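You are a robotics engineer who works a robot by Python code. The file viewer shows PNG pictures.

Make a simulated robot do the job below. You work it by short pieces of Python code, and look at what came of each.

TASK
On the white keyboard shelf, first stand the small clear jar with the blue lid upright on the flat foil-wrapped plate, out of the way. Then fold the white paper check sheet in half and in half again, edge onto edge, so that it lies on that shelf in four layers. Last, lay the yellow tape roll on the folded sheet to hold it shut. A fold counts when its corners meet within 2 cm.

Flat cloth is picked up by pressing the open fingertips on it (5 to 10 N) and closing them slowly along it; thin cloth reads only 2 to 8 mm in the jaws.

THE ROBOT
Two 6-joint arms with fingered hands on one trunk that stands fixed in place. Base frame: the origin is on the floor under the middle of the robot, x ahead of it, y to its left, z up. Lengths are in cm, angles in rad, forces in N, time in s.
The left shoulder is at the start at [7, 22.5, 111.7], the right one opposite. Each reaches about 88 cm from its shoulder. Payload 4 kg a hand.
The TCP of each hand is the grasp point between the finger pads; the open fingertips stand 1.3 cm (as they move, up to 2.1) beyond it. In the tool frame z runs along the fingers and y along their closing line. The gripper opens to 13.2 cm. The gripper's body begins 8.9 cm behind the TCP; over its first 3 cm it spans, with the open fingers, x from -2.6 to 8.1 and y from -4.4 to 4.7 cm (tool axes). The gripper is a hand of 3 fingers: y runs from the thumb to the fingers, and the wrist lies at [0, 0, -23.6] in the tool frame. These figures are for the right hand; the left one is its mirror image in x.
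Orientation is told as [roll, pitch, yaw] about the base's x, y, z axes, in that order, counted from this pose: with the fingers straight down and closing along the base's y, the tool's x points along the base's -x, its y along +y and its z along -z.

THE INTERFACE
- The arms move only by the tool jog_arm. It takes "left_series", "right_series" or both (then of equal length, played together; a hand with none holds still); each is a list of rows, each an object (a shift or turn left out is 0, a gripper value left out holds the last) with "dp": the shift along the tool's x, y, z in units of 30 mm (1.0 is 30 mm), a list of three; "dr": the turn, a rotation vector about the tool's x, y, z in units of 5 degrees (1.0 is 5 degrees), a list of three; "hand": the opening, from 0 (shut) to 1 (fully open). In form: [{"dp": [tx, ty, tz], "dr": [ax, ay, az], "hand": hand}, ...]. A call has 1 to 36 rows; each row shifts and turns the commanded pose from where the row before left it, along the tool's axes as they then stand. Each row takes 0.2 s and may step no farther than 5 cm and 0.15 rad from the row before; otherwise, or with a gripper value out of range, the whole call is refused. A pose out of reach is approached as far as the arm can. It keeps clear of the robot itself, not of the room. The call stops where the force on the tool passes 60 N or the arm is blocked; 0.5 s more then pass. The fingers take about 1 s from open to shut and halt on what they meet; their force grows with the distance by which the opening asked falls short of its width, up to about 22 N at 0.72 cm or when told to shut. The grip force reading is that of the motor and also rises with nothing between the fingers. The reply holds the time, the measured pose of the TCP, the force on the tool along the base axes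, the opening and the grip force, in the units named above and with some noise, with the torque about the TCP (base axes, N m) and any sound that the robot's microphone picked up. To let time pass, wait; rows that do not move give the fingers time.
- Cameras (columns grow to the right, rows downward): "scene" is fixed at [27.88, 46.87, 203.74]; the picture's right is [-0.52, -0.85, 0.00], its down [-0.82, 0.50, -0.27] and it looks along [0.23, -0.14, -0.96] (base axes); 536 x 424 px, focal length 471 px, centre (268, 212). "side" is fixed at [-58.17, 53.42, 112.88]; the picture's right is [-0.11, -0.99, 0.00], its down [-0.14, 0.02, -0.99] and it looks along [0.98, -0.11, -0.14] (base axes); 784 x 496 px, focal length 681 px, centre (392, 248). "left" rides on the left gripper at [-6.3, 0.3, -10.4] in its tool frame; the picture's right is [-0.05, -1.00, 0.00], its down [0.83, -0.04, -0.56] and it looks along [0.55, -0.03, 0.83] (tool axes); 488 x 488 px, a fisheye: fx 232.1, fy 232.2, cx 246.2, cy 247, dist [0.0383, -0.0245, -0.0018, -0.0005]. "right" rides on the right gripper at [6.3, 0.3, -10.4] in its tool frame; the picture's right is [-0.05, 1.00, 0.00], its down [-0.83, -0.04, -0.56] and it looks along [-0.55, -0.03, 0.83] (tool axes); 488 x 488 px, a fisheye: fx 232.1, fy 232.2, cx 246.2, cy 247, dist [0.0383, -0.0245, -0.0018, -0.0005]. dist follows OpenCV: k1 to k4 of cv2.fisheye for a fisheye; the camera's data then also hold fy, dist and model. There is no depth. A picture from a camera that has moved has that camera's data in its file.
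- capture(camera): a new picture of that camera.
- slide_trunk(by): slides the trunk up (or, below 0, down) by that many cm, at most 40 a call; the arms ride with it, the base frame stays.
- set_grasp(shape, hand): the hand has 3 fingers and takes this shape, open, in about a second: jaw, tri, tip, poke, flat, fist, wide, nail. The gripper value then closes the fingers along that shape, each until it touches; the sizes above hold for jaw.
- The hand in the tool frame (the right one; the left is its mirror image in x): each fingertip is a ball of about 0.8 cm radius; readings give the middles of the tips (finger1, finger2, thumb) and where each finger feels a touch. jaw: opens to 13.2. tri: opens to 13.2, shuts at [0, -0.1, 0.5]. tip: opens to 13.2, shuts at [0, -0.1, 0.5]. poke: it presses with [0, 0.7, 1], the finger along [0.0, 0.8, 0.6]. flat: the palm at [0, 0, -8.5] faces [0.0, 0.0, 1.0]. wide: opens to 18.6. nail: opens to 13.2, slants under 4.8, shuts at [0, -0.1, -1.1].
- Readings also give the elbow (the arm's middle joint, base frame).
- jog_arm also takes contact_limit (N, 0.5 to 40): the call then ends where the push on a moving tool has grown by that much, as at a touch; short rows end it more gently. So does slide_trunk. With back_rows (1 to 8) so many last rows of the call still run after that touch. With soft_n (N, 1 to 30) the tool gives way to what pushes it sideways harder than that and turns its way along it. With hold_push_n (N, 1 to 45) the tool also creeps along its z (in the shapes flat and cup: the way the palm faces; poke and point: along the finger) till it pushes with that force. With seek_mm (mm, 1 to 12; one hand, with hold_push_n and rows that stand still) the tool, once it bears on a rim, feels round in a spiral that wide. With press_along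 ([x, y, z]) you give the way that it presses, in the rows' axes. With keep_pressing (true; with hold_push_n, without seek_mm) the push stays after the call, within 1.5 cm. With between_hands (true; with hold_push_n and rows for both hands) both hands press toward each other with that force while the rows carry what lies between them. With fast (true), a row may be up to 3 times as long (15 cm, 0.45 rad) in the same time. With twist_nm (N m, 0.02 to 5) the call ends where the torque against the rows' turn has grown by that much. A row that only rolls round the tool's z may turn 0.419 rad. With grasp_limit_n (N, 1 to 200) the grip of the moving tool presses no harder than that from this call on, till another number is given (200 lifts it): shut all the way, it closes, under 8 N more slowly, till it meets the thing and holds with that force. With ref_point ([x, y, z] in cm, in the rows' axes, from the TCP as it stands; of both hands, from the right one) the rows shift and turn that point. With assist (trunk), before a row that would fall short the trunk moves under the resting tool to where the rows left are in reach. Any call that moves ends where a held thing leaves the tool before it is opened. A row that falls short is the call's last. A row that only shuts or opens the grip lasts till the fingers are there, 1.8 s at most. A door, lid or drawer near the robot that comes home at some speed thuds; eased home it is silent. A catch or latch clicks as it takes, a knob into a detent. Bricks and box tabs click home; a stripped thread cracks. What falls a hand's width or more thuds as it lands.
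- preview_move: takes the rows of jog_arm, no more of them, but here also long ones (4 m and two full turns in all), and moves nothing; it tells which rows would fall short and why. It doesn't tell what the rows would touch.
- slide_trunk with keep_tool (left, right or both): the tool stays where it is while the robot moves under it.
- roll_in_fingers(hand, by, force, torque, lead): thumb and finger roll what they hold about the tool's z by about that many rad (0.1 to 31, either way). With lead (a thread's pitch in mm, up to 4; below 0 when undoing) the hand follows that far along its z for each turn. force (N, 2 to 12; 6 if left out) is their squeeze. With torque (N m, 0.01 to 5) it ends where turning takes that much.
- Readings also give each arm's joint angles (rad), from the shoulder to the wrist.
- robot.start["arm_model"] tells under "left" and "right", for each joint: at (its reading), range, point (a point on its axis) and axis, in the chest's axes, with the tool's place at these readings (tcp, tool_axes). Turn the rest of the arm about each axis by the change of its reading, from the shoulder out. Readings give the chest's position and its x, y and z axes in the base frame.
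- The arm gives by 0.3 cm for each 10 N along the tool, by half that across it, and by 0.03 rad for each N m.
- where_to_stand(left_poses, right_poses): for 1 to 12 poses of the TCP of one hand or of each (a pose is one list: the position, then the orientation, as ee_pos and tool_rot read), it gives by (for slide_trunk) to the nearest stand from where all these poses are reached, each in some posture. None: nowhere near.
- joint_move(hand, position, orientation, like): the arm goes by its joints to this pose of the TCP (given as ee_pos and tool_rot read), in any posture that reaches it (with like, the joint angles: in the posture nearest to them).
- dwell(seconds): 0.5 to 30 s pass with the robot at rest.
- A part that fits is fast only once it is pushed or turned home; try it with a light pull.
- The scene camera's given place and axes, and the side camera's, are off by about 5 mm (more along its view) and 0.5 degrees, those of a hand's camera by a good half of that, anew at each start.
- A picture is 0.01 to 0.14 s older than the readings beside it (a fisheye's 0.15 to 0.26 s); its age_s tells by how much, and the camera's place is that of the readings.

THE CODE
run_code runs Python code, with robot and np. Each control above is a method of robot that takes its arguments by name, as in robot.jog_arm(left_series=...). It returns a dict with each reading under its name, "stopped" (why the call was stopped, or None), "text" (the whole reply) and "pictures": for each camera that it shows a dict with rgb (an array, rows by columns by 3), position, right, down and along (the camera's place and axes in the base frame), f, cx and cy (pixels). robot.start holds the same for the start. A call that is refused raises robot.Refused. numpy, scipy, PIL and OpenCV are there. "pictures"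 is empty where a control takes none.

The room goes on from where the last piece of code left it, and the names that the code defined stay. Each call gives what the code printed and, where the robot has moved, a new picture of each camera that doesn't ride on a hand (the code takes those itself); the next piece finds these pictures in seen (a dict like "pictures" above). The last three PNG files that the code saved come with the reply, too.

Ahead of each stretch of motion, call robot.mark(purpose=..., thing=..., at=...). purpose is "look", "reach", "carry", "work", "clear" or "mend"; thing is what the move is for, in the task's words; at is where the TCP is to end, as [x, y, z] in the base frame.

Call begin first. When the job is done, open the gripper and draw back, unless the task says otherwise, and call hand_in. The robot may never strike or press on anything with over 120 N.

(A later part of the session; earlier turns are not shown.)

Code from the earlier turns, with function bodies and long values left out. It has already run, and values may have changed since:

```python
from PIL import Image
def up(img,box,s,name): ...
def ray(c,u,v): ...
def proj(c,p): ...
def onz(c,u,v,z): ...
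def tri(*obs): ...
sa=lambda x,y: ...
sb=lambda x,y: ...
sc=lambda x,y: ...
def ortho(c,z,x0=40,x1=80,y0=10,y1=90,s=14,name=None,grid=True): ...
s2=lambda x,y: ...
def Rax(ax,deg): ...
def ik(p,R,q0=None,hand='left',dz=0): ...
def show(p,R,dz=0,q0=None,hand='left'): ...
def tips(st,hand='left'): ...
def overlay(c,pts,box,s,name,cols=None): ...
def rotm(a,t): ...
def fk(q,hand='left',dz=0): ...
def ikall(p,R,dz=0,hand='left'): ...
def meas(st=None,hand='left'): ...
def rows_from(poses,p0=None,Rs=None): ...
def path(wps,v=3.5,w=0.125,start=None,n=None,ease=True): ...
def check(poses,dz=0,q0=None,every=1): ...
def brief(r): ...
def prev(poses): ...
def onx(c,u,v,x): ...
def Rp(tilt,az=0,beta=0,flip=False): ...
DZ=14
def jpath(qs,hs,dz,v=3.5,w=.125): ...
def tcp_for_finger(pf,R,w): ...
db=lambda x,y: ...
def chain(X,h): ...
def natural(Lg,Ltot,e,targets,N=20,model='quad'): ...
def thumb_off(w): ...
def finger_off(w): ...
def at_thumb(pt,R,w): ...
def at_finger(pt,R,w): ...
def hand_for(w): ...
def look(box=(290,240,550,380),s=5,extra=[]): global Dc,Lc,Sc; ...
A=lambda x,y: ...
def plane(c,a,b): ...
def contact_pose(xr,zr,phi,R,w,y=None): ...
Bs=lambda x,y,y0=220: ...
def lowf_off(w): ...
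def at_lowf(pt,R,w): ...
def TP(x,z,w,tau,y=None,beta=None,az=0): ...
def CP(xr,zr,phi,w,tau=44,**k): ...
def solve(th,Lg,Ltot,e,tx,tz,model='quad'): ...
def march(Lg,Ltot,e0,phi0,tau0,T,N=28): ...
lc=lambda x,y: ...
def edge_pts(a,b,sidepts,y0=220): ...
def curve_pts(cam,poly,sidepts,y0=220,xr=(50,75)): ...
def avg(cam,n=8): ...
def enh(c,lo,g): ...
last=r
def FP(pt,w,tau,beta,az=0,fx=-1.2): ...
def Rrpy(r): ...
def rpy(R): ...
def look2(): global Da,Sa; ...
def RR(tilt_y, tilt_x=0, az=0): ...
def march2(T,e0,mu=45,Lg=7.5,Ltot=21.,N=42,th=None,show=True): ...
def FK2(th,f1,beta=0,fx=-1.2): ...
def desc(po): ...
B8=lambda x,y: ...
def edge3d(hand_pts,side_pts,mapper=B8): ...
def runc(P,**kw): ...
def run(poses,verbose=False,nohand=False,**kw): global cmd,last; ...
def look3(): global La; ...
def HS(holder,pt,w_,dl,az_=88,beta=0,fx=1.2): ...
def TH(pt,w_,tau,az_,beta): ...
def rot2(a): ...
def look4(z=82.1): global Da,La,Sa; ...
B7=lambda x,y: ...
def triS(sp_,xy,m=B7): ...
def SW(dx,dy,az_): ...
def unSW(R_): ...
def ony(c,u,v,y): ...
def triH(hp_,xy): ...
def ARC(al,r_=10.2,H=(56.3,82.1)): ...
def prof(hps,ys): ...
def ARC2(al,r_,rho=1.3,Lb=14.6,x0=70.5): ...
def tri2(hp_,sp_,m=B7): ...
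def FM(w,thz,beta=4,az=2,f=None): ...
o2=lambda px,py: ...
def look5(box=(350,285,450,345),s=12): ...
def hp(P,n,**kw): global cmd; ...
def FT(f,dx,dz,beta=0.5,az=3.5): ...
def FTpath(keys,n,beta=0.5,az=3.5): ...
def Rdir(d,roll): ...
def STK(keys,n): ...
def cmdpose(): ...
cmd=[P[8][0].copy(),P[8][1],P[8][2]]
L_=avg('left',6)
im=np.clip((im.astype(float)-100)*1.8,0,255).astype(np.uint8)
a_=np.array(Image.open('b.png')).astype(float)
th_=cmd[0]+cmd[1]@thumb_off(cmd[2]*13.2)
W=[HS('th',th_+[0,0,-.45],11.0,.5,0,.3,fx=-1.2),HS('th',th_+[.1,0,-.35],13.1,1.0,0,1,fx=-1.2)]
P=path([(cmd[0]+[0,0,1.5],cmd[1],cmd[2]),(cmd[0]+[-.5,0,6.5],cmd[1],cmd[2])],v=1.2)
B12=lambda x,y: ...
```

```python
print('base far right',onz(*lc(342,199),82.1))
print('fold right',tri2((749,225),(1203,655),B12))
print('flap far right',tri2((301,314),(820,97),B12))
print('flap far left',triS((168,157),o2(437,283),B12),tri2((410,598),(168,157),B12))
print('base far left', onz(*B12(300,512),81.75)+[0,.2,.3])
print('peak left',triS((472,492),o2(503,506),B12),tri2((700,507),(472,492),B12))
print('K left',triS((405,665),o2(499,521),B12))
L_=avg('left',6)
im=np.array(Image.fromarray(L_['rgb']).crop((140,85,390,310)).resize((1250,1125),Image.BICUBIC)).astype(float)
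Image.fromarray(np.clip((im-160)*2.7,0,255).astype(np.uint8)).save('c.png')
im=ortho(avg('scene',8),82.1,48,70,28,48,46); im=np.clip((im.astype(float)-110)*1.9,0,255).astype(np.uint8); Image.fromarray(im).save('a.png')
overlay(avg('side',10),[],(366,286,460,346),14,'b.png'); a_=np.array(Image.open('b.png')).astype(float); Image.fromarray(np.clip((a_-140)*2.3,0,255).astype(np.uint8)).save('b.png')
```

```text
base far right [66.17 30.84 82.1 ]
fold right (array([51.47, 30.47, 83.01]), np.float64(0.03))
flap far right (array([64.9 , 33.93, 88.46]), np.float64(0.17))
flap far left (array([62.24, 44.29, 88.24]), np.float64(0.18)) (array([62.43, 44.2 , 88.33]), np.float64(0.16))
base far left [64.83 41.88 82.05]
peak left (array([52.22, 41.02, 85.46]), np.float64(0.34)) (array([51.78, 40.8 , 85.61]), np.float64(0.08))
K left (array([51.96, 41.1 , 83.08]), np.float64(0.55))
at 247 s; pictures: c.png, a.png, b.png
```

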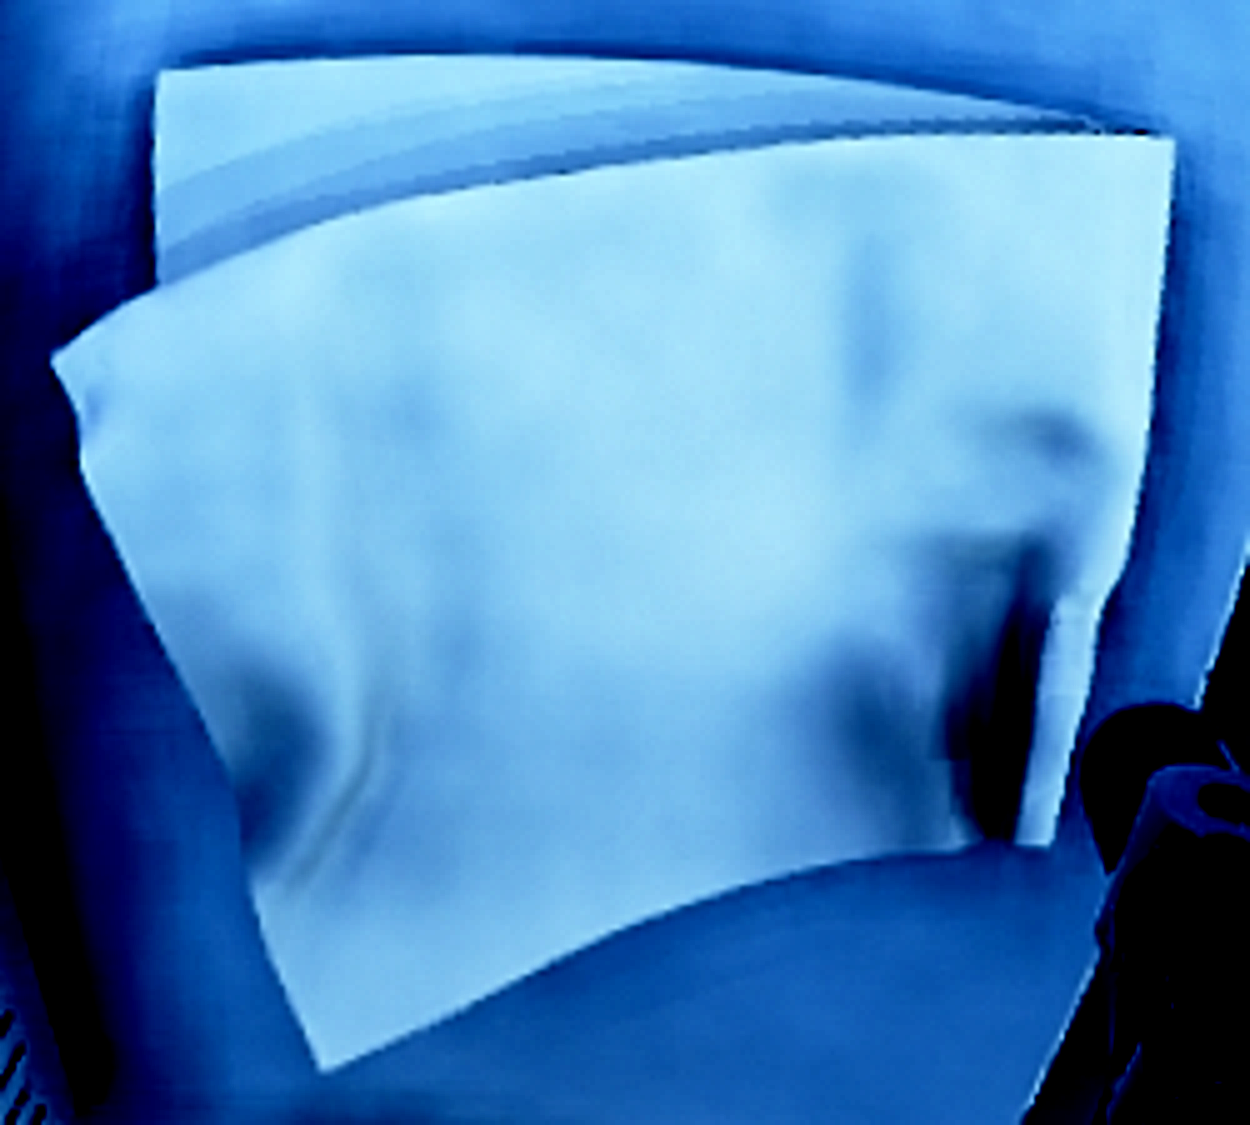

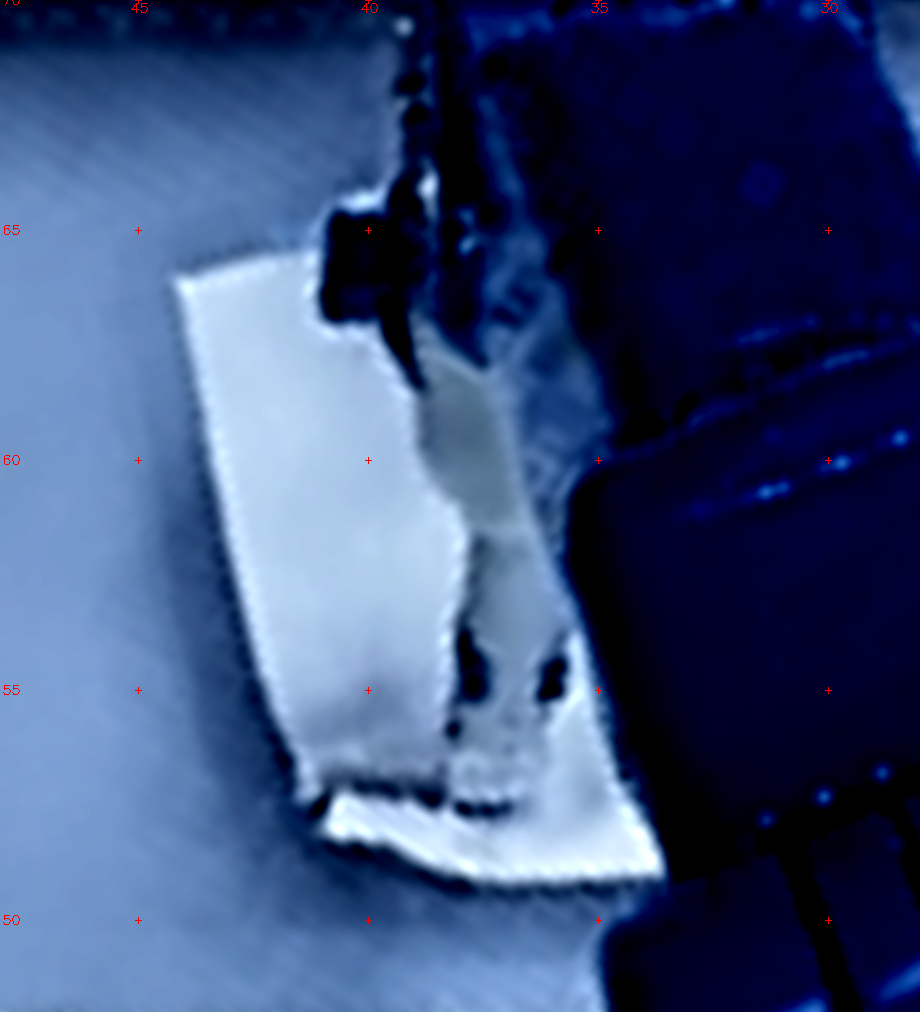

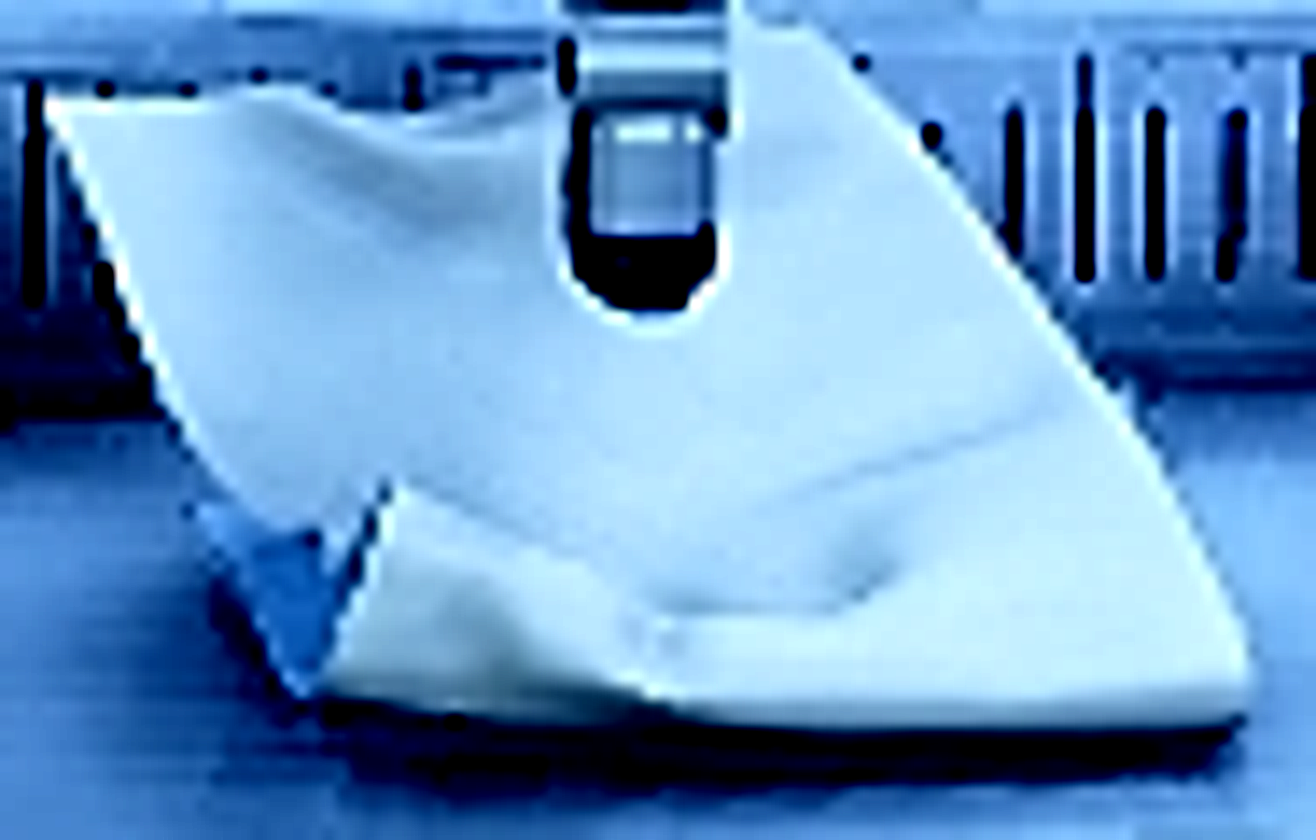

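```python
cmd=[*meas(last),cmd[2]]
pl=(np.array([59.8,31.0,87.6]),Rp(3,0,30),1.0)
print(desc(pl))
P=path([(np.array([59.7,34,89.5]),Rp(4,0,16),1.0),pl],v=2,w=.1); print(len(P))
check(P,DZ,every=2); prev(P)
cam=pl[0]+pl[1]@np.array([-6.3,.3,-10.4]); print(cam)
```

```text
w 13.20 th [52.31 31.19 86.88] f1 [67.22 30.2  86.97] f2 [67.16 32.28 88.17] rpy [  3.5  30.  -88.3]
8
0 [59.62 37.34 89.46] q [ 2.1   0.37  1.47 -0.4  -0.52  0.01] dq 0.08 e 0.00 elb [ 38.  34. 138.] wr [ 58.  36. 113.]
2 [59.67 35.23 89.5 ] q [ 2.09  0.23  1.52 -0.6  -0.51  0.32] dq 0.17 e 0.00 elb [ 39.  30. 138.] wr [ 58.  31. 113.]
4 [59.73 33.04 89.27] q [ 2.06  0.06  1.52 -0.75 -0.57  0.61] dq 0.13 e 0.00 elb [ 40.  25. 137.] wr [ 58.  25. 111.]
6 [59.79 31.32 87.93] q [ 1.98 -0.06  1.46 -0.84 -0.66  0.78] dq 0.07 e 0.00 elb [ 41.  21. 135.] wr [ 59.  20. 109.]
7 [59.8 31.  87.6] q [ 1.96 -0.08  1.44 -0.85 -0.69  0.81] dq 0.03 e 0.00 elb [ 41.  20. 134.] wr [ 59.  19. 108.]
every row is in reach
left fingertips at the last pose, as now bent (base frame): [[67.2, 30.3, 87.1], [67.1, 32.4, 88.3], [52.4, 31.3, 86.9]]
[59.79 20.34 93.46]
at 247 s; pictures: scene, side
```

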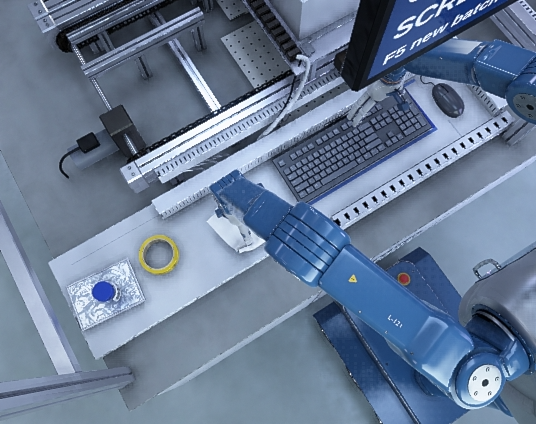

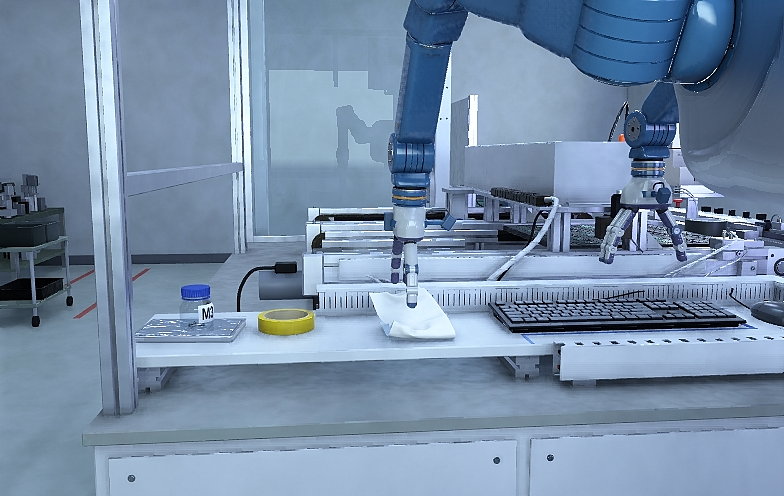

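```python
pl=(np.array([59.8,31.3,87.6]),Rp(3,0,28),1.0)
robot.mark(purpose='look',thing='white paper check sheet (inner layer under the flap)',at=[59.8,31.3,87.6])
P=path([(np.array([59.7,34,89.5]),Rp(4,0,15),1.0),pl],v=2,w=.1)
r=runc(P,nohand=True)
look5((355,280,465,350))
L_=avg('left',6)
Image.fromarray(L_['rgb']).crop((60,110,400,340)).resize((1360,920),Image.BICUBIC).save('a.png')
```

```text
t 249.1 stopped None pos [59.9, 31.29, 87.67] rot [0.053, 0.489, -1.54] F [-0.4, 0.4, 1.2] w 13.05 grip 0.0 q [1.963, -0.058, 0.0, 1.422, -0.808, -0.675, 0.754]
at 249 s; pictures: scene, side, c.png, b.png, a.png
```

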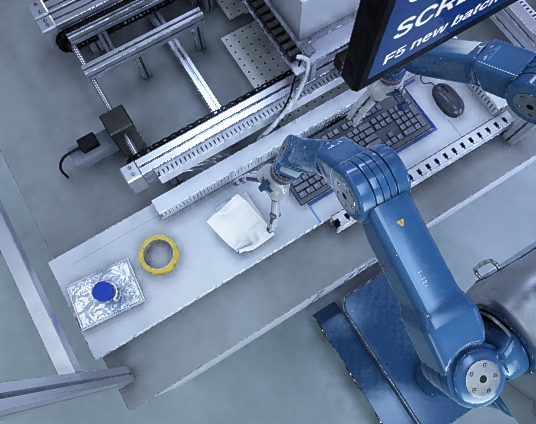

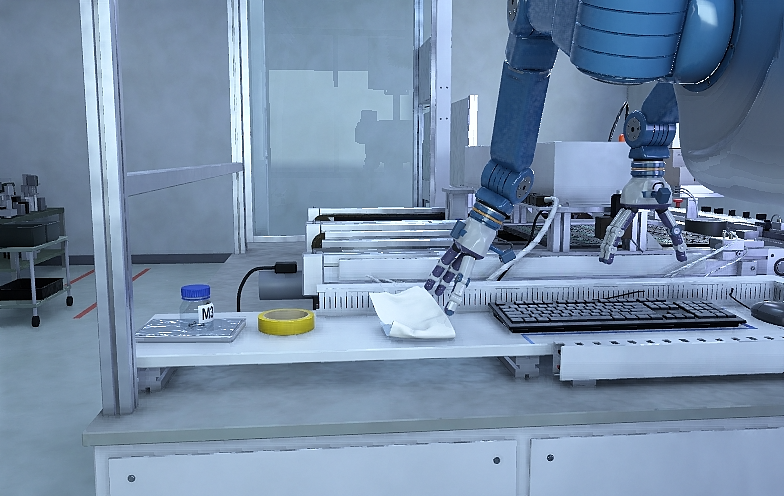

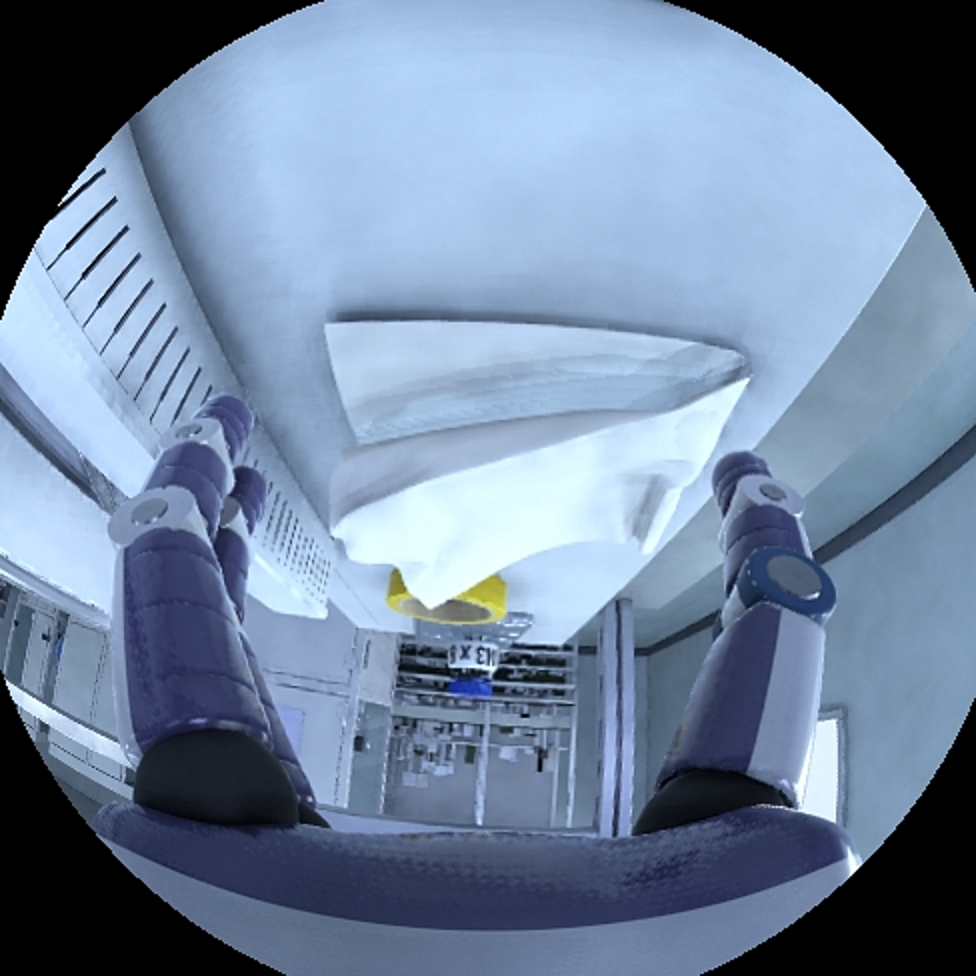

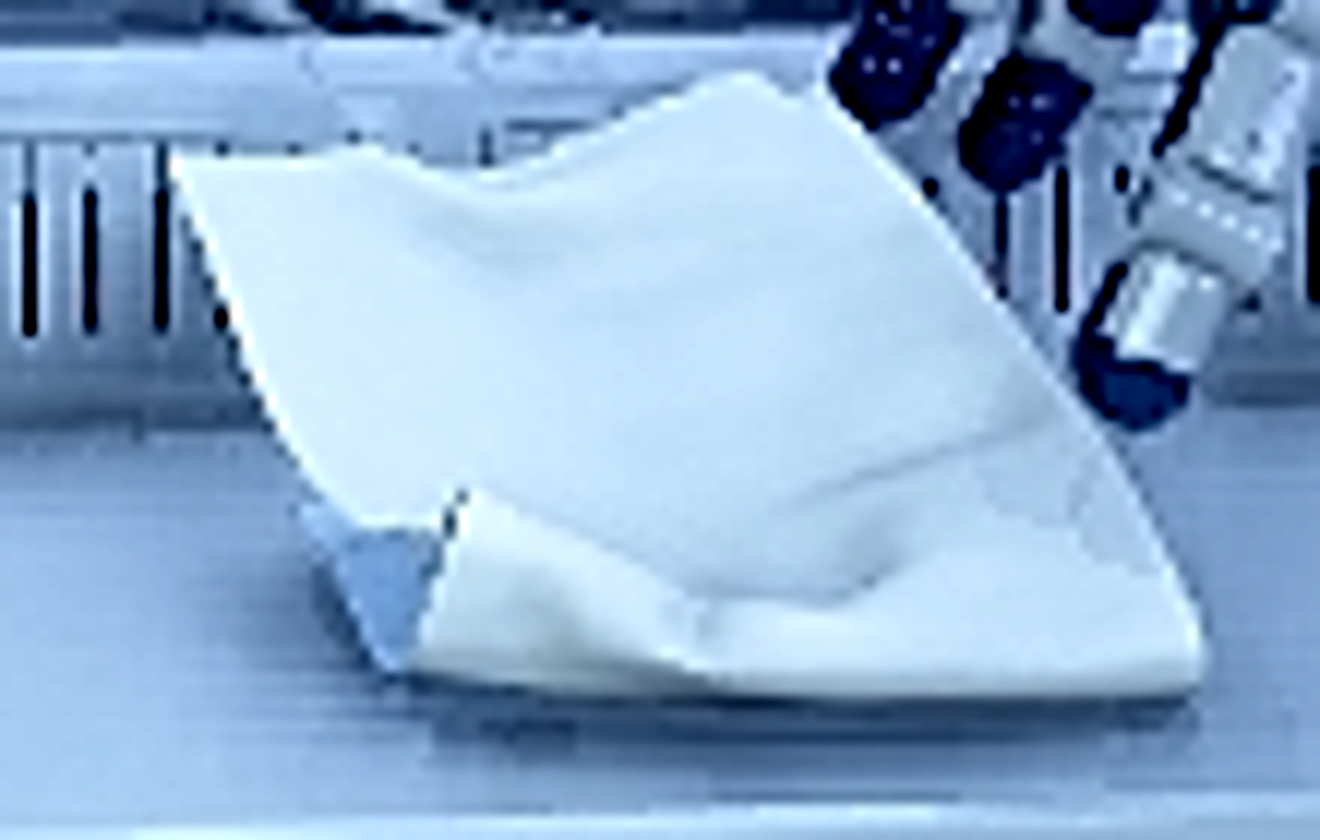

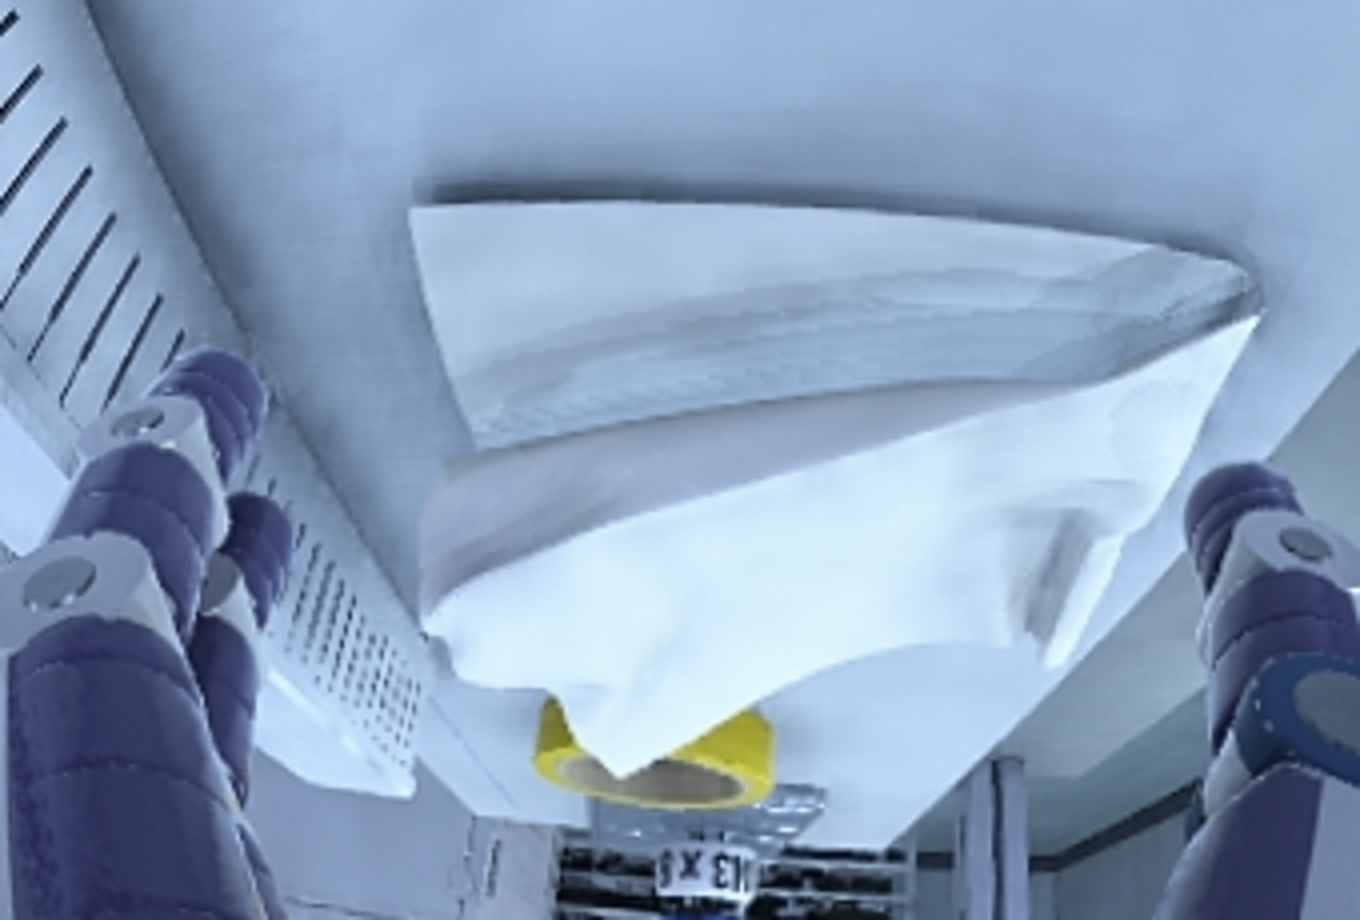

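```python
print(cmd)
print(last['text'])
look5((355,280,455,345),s=12) if False else None
```

```text
[array([59.8, 31.3, 87.6]), array([[-0.02,  1.  ,  0.05],
       [ 0.88,  0.  ,  0.47],
       [ 0.47,  0.05, -0.88]]), 0.9924242424242424]
time: 249.1
left_ee_pos: [59.9, 31.29, 87.67]
left_tool_rot: [0.053, 0.489, -1.54]
left_force: [-0.4, 0.4, 1.2]
left_moment: [0.03, 0.01, -0.02]
left_gripper_width: 13.05
left_grasp_force: 0.0
left_shape: jaw
left_fingertips: [[-1.2, 7.39, 0.5], [1.13, 7.32, 0.48], [0.03, -7.36, 0.35]]
left_joint angles: [1.963, -0.058, 0.0, 1.422, -0.808, -0.675, 0.754]
left_elbow: [37.75, 20.4, 135.41]
right_ee_pos: [64.24, -8.16, 93.84]
right_tool_rot: [-0.008, -0.001, -0.013]
right_force: [-0.2, 0.3, -0.6]
right_moment: [0.02, 0.0, 0.0]
right_gripper_width: 13.2
right_grasp_force: 0.0
right_shape: jaw
right_fingertips: [[1.19, 7.37, 0.55], [-1.25, 7.39, 0.52], [-0.05, -7.51, 0.43]]
right_joint angles: [2.025, -0.302, 0.0, 1.131, 0.155, -0.866, -1.384]
right_elbow: [36.02, -12.98, 136.62]
left joints allow a turn about the tool's z of: [3.665, -2.269]
trunk travel left (down, up): [-79.1, 4.9]
chest position: [2.5, 0.09, 125.72]
chest axes: [[0.9998, 0.0, -0.0193], [0.0, 1.0, -0.0001], [0.0193, 0.0001, 0.9998]]
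at 249 s; pictures: none, as the robot has not moved
```

```python
look5((355,280,455,345),s=12)
print(tips(last))
```

```text
[array([67.33, 30.51, 87.01]), array([67.2 , 32.56, 88.12]), array([52.56, 31.44, 87.03])]
at 249 s; pictures: c.png, a.png, b.png
```

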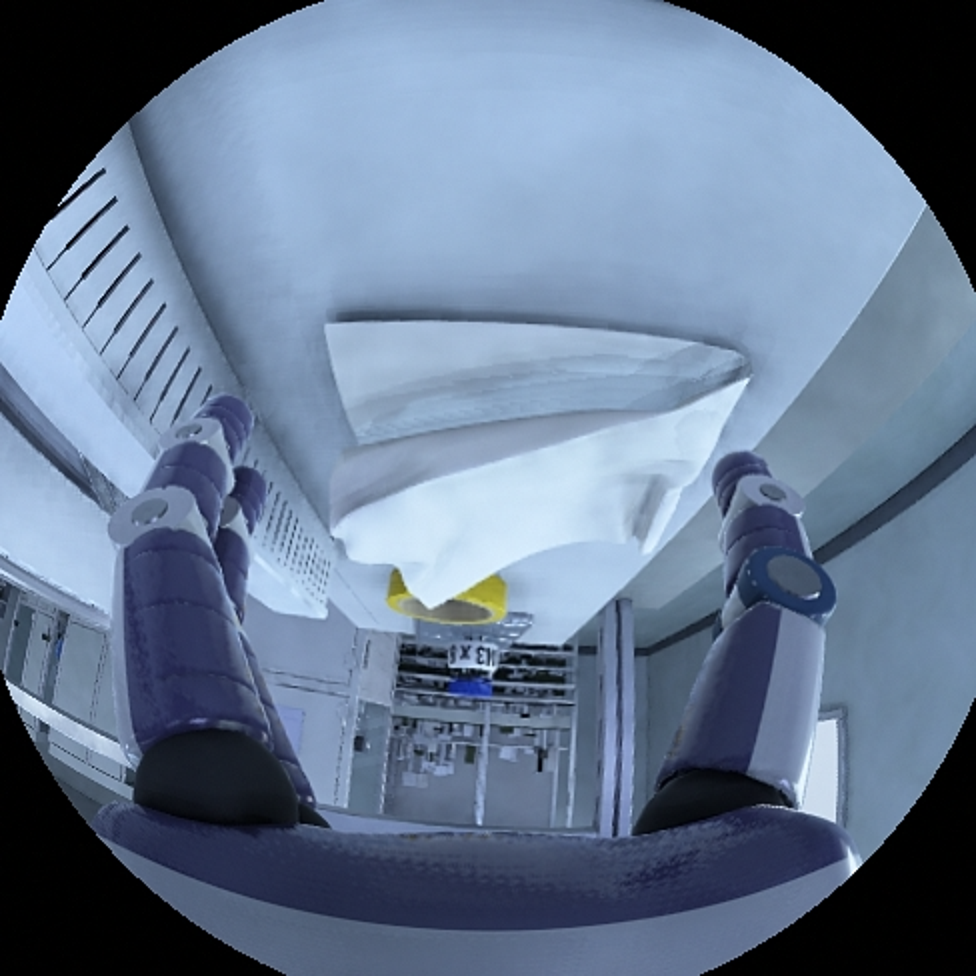

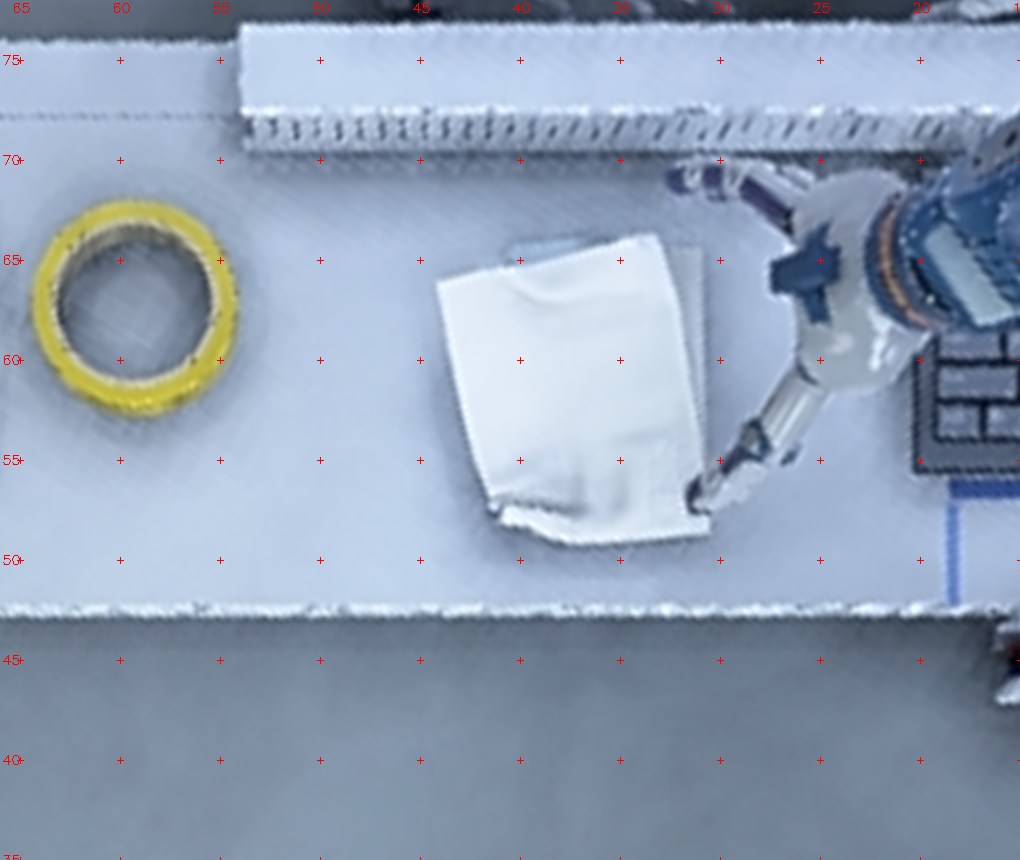

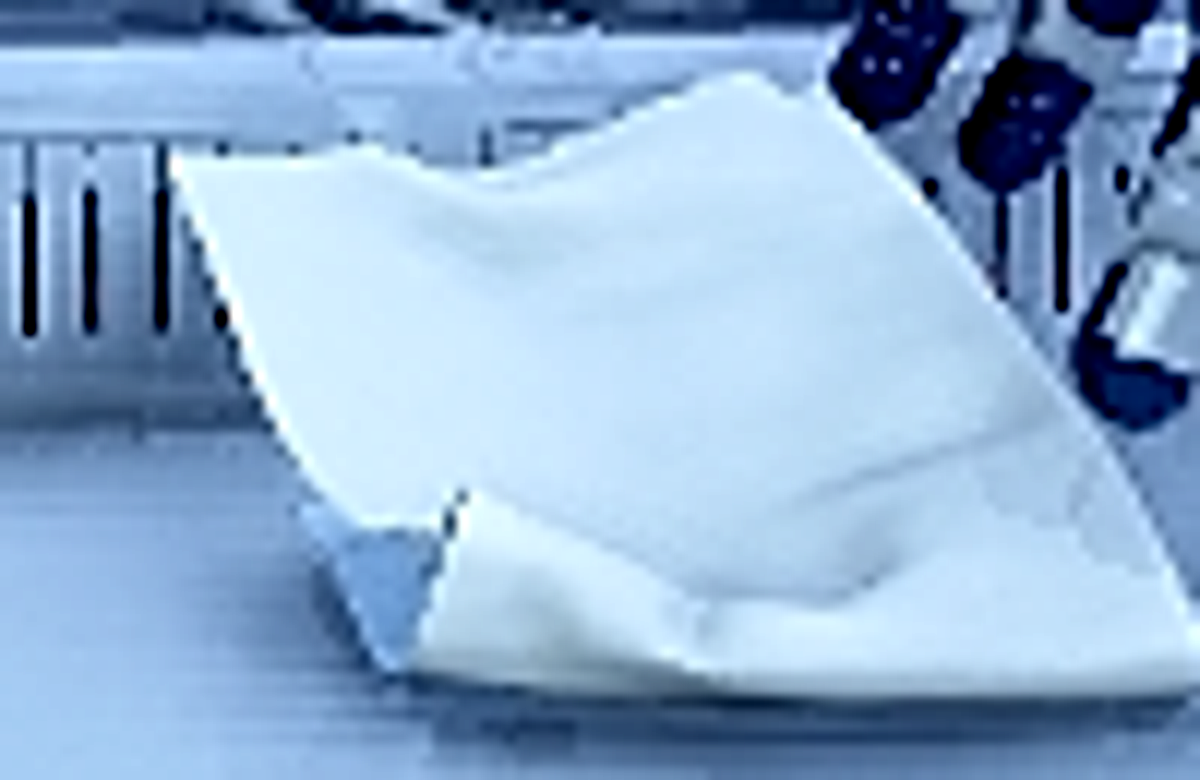

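```python
from PIL import Image, ImageOps
import cv2
cL=avg('left',10)
print(cL.keys())
im=np.clip(cL['rgb'],0,255).astype(np.uint8)
crop=im[140:320,150:390]
crop=cv2.resize(crop,None,fx=5,fy=5,interpolation=cv2.INTER_CUBIC)[::-1,::-1]
c2=np.clip((crop.astype(float)-110)*1.9,0,255).astype(np.uint8)
Image.fromarray(c2).save('d.png')
print(cL['position'],cL['along'])
```

```text
dict_keys(['position', 'right', 'down', 'along', 'f', 'cx', 'cy', 'fy', 'dist', 'model', 'age_s', 'rgb'])
[59.95 20.83 93.97] [-0.01  0.88 -0.47]
at 249 s; pictures: d.png
```

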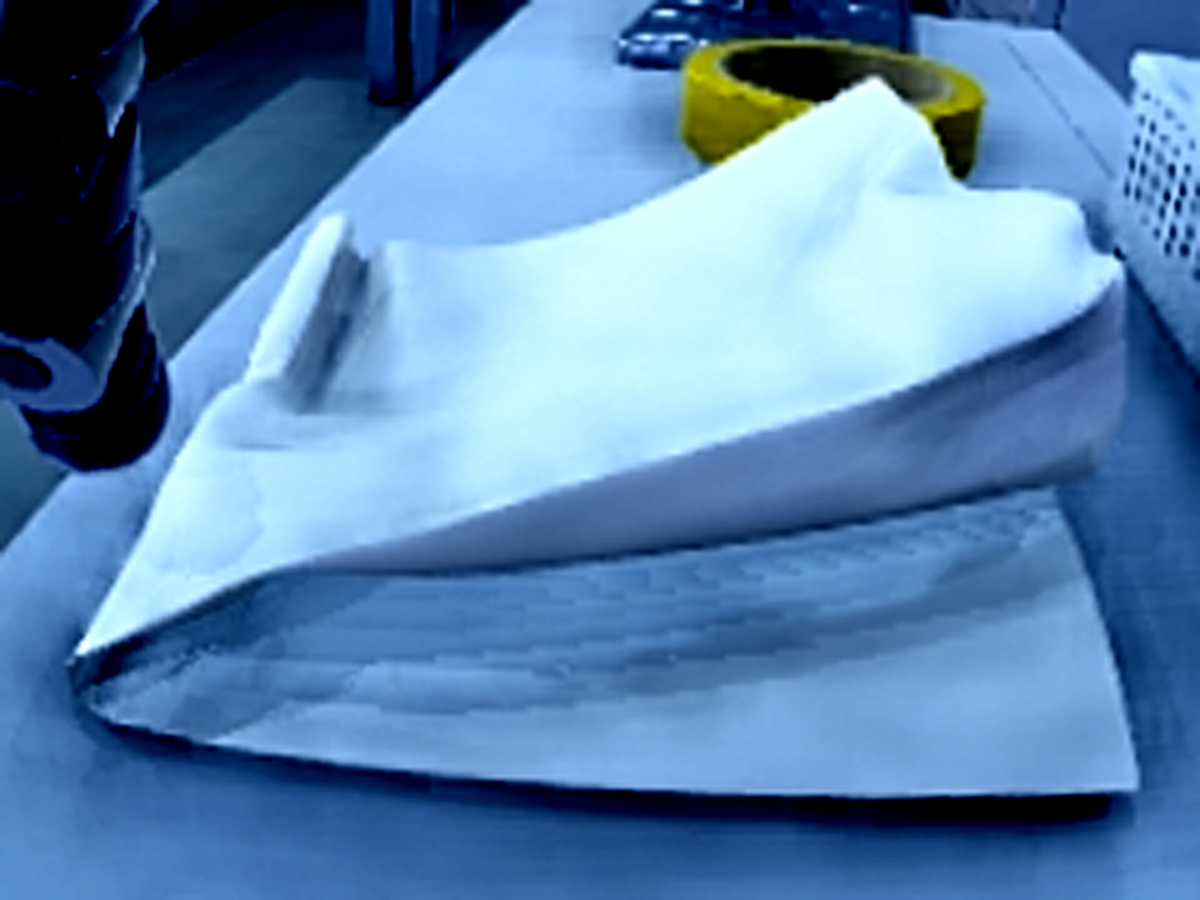

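```python
cmd=[*meas(last),cmd[2]]
W1=FT(np.array([65.0,33.5,90.6]),13.3,-0.6,beta=17,az=0)
W2=FT(np.array([60.9,39.2,89.6]),10.5,1.0,beta=2,az=-3)
W3=FT(np.array([60.7,39.3,87.4]),10.3,1.5,beta=0.5,az=-4)
W4=FT(np.array([61.25,39.3,85.3]),10.3,1.6,beta=0.5,az=-4)
W5=FT(np.array([61.4,39.3,83.6]),10.3,1.6,beta=0.5,az=-4)
for W in [W1,W2,W3,W4,W5]: print(desc(W))
P=path([W1,W2,W3,W4,W5],n=22)
print(len(P))
for po in P: print(desc(po))
check(P,DZ,every=3)
print(prev(P))
import dis
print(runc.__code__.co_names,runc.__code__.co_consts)
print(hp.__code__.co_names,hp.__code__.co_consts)
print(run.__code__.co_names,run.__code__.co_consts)
```

```text
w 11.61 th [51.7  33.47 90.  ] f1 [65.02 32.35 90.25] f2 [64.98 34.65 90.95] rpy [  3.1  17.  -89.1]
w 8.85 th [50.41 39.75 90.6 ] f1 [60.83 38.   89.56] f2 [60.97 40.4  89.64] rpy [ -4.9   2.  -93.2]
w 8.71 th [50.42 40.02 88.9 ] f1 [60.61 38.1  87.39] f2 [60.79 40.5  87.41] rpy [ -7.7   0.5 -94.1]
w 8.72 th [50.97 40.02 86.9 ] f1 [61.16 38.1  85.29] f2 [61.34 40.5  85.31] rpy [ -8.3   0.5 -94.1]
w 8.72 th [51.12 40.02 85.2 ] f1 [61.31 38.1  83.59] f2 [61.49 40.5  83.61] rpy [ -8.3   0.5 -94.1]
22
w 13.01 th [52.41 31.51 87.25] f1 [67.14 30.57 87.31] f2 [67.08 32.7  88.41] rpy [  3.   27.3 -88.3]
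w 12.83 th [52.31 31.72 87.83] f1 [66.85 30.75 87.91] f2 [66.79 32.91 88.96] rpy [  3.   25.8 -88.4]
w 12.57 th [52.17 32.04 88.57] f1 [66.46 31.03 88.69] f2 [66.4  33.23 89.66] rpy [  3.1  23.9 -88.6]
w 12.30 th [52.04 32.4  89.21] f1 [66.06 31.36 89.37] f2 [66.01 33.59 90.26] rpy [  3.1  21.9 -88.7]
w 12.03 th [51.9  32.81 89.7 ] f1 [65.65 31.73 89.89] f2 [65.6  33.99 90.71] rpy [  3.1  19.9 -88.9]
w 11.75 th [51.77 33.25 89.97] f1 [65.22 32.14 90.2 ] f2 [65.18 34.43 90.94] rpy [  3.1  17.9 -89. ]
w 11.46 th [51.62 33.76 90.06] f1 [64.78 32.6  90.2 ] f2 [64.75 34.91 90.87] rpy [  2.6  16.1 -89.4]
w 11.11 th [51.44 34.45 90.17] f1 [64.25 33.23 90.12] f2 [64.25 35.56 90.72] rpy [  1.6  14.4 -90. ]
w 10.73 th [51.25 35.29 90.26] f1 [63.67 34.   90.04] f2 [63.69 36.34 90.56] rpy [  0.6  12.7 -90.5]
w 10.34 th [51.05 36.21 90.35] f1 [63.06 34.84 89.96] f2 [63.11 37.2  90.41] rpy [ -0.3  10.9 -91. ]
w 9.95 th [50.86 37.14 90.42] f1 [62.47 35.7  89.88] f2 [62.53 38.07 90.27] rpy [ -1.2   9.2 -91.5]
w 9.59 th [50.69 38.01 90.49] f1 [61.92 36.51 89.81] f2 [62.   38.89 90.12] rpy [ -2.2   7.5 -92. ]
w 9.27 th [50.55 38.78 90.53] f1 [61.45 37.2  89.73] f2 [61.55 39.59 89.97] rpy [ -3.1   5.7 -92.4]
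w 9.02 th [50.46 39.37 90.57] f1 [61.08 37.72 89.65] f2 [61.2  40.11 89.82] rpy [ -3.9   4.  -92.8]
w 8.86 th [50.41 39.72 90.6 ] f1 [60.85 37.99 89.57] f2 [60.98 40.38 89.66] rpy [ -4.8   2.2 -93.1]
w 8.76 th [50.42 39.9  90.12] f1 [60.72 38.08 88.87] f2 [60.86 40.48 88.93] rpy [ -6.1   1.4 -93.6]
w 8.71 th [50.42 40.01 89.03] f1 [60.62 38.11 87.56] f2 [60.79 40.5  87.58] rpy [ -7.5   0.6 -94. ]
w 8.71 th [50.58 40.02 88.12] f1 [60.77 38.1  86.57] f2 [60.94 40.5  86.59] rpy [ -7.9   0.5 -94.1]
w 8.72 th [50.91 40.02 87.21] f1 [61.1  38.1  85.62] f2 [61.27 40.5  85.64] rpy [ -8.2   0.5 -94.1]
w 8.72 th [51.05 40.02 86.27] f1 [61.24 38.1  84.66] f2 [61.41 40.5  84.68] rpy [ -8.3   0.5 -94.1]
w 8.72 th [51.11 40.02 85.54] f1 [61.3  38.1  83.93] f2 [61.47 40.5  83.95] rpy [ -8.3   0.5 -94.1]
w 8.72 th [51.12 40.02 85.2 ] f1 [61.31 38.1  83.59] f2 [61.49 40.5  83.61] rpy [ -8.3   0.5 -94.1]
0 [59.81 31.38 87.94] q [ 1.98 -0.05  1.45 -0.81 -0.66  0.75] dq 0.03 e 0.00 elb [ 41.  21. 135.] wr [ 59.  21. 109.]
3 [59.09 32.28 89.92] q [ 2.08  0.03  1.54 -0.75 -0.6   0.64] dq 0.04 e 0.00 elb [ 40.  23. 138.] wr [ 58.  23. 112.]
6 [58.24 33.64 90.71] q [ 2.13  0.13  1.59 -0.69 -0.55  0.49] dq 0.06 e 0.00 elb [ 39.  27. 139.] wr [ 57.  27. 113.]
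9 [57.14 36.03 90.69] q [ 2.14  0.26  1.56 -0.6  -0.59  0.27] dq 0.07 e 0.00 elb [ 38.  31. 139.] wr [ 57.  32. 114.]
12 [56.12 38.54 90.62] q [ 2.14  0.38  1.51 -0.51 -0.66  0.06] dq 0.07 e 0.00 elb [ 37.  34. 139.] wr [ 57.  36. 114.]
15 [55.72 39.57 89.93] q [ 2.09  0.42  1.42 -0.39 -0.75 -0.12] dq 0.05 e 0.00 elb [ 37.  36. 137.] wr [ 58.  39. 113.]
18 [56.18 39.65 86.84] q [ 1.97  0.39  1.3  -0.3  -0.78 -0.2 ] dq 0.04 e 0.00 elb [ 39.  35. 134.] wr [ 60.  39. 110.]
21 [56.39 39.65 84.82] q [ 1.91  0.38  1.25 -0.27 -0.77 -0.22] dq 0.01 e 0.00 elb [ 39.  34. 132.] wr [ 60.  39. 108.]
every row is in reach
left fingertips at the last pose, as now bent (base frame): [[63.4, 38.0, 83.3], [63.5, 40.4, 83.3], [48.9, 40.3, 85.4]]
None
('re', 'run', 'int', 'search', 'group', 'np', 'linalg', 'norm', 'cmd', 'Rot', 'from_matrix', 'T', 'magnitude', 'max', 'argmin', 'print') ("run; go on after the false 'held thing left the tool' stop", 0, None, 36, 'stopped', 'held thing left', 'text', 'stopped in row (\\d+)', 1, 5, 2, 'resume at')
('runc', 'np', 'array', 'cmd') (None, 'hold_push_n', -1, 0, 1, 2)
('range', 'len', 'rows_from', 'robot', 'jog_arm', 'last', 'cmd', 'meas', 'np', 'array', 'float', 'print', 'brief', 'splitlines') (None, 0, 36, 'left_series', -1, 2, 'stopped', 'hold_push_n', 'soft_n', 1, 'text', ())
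at 249 s; pictures: scene, side
```

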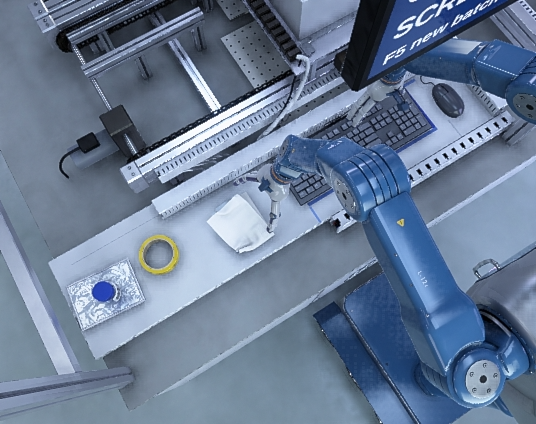

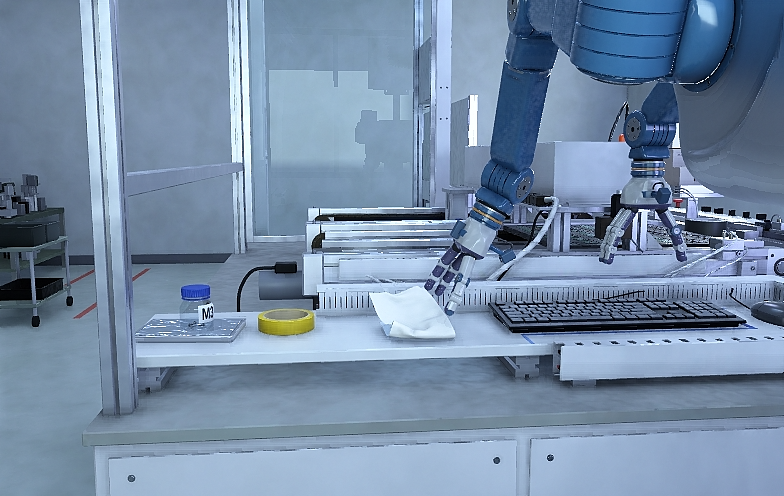

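```python
robot.mark(purpose="mend", thing="white paper check sheet: lay the skewed flap down", at=[float(v) for v in P[-1][0]])
r=runc(P)
print(tips(last)); print(last['text'][:420])
look5((355,280,455,345),s=12)
```

```text
t 253.9 stopped None pos [56.4, 39.74, 84.81] rot [-0.137, 0.009, -1.644] F [-0.6, -0.7, 0.5] w 8.82 grip 0.1 q [1.906, 0.379, 0.0, 1.239, -0.26, -0.764, -0.227]
[array([61.42, 38.2 , 83.51]), array([61.57, 40.52, 83.7 ]), array([51.12, 40.18, 85.09])]
time: 253.9
left_ee_pos: [56.4, 39.74, 84.81]
left_tool_rot: [-0.137, 0.009, -1.644]
left_force: [-0.6, -0.7, 0.5]
left_moment: [-0.01, -0.05, 0.02]
left_gripper_width: 8.82
left_grasp_force: 0.1
left_shape: jaw
left_fingertips: [[-1.18, 5.25, 0.58], [1.15, 5.2, 0.41], [0.05, -5.29, 0.45]]
left_joint angles: [1.906, 0.379, 0.0, 1.239, -0.26, -0.764, -0.227]
left_elbow: [36.29, 34.13, 132.79]
right_ee_pos: [64.24, -8.
at 254 s; pictures: scene, side, c.png, a.png, b.png
```

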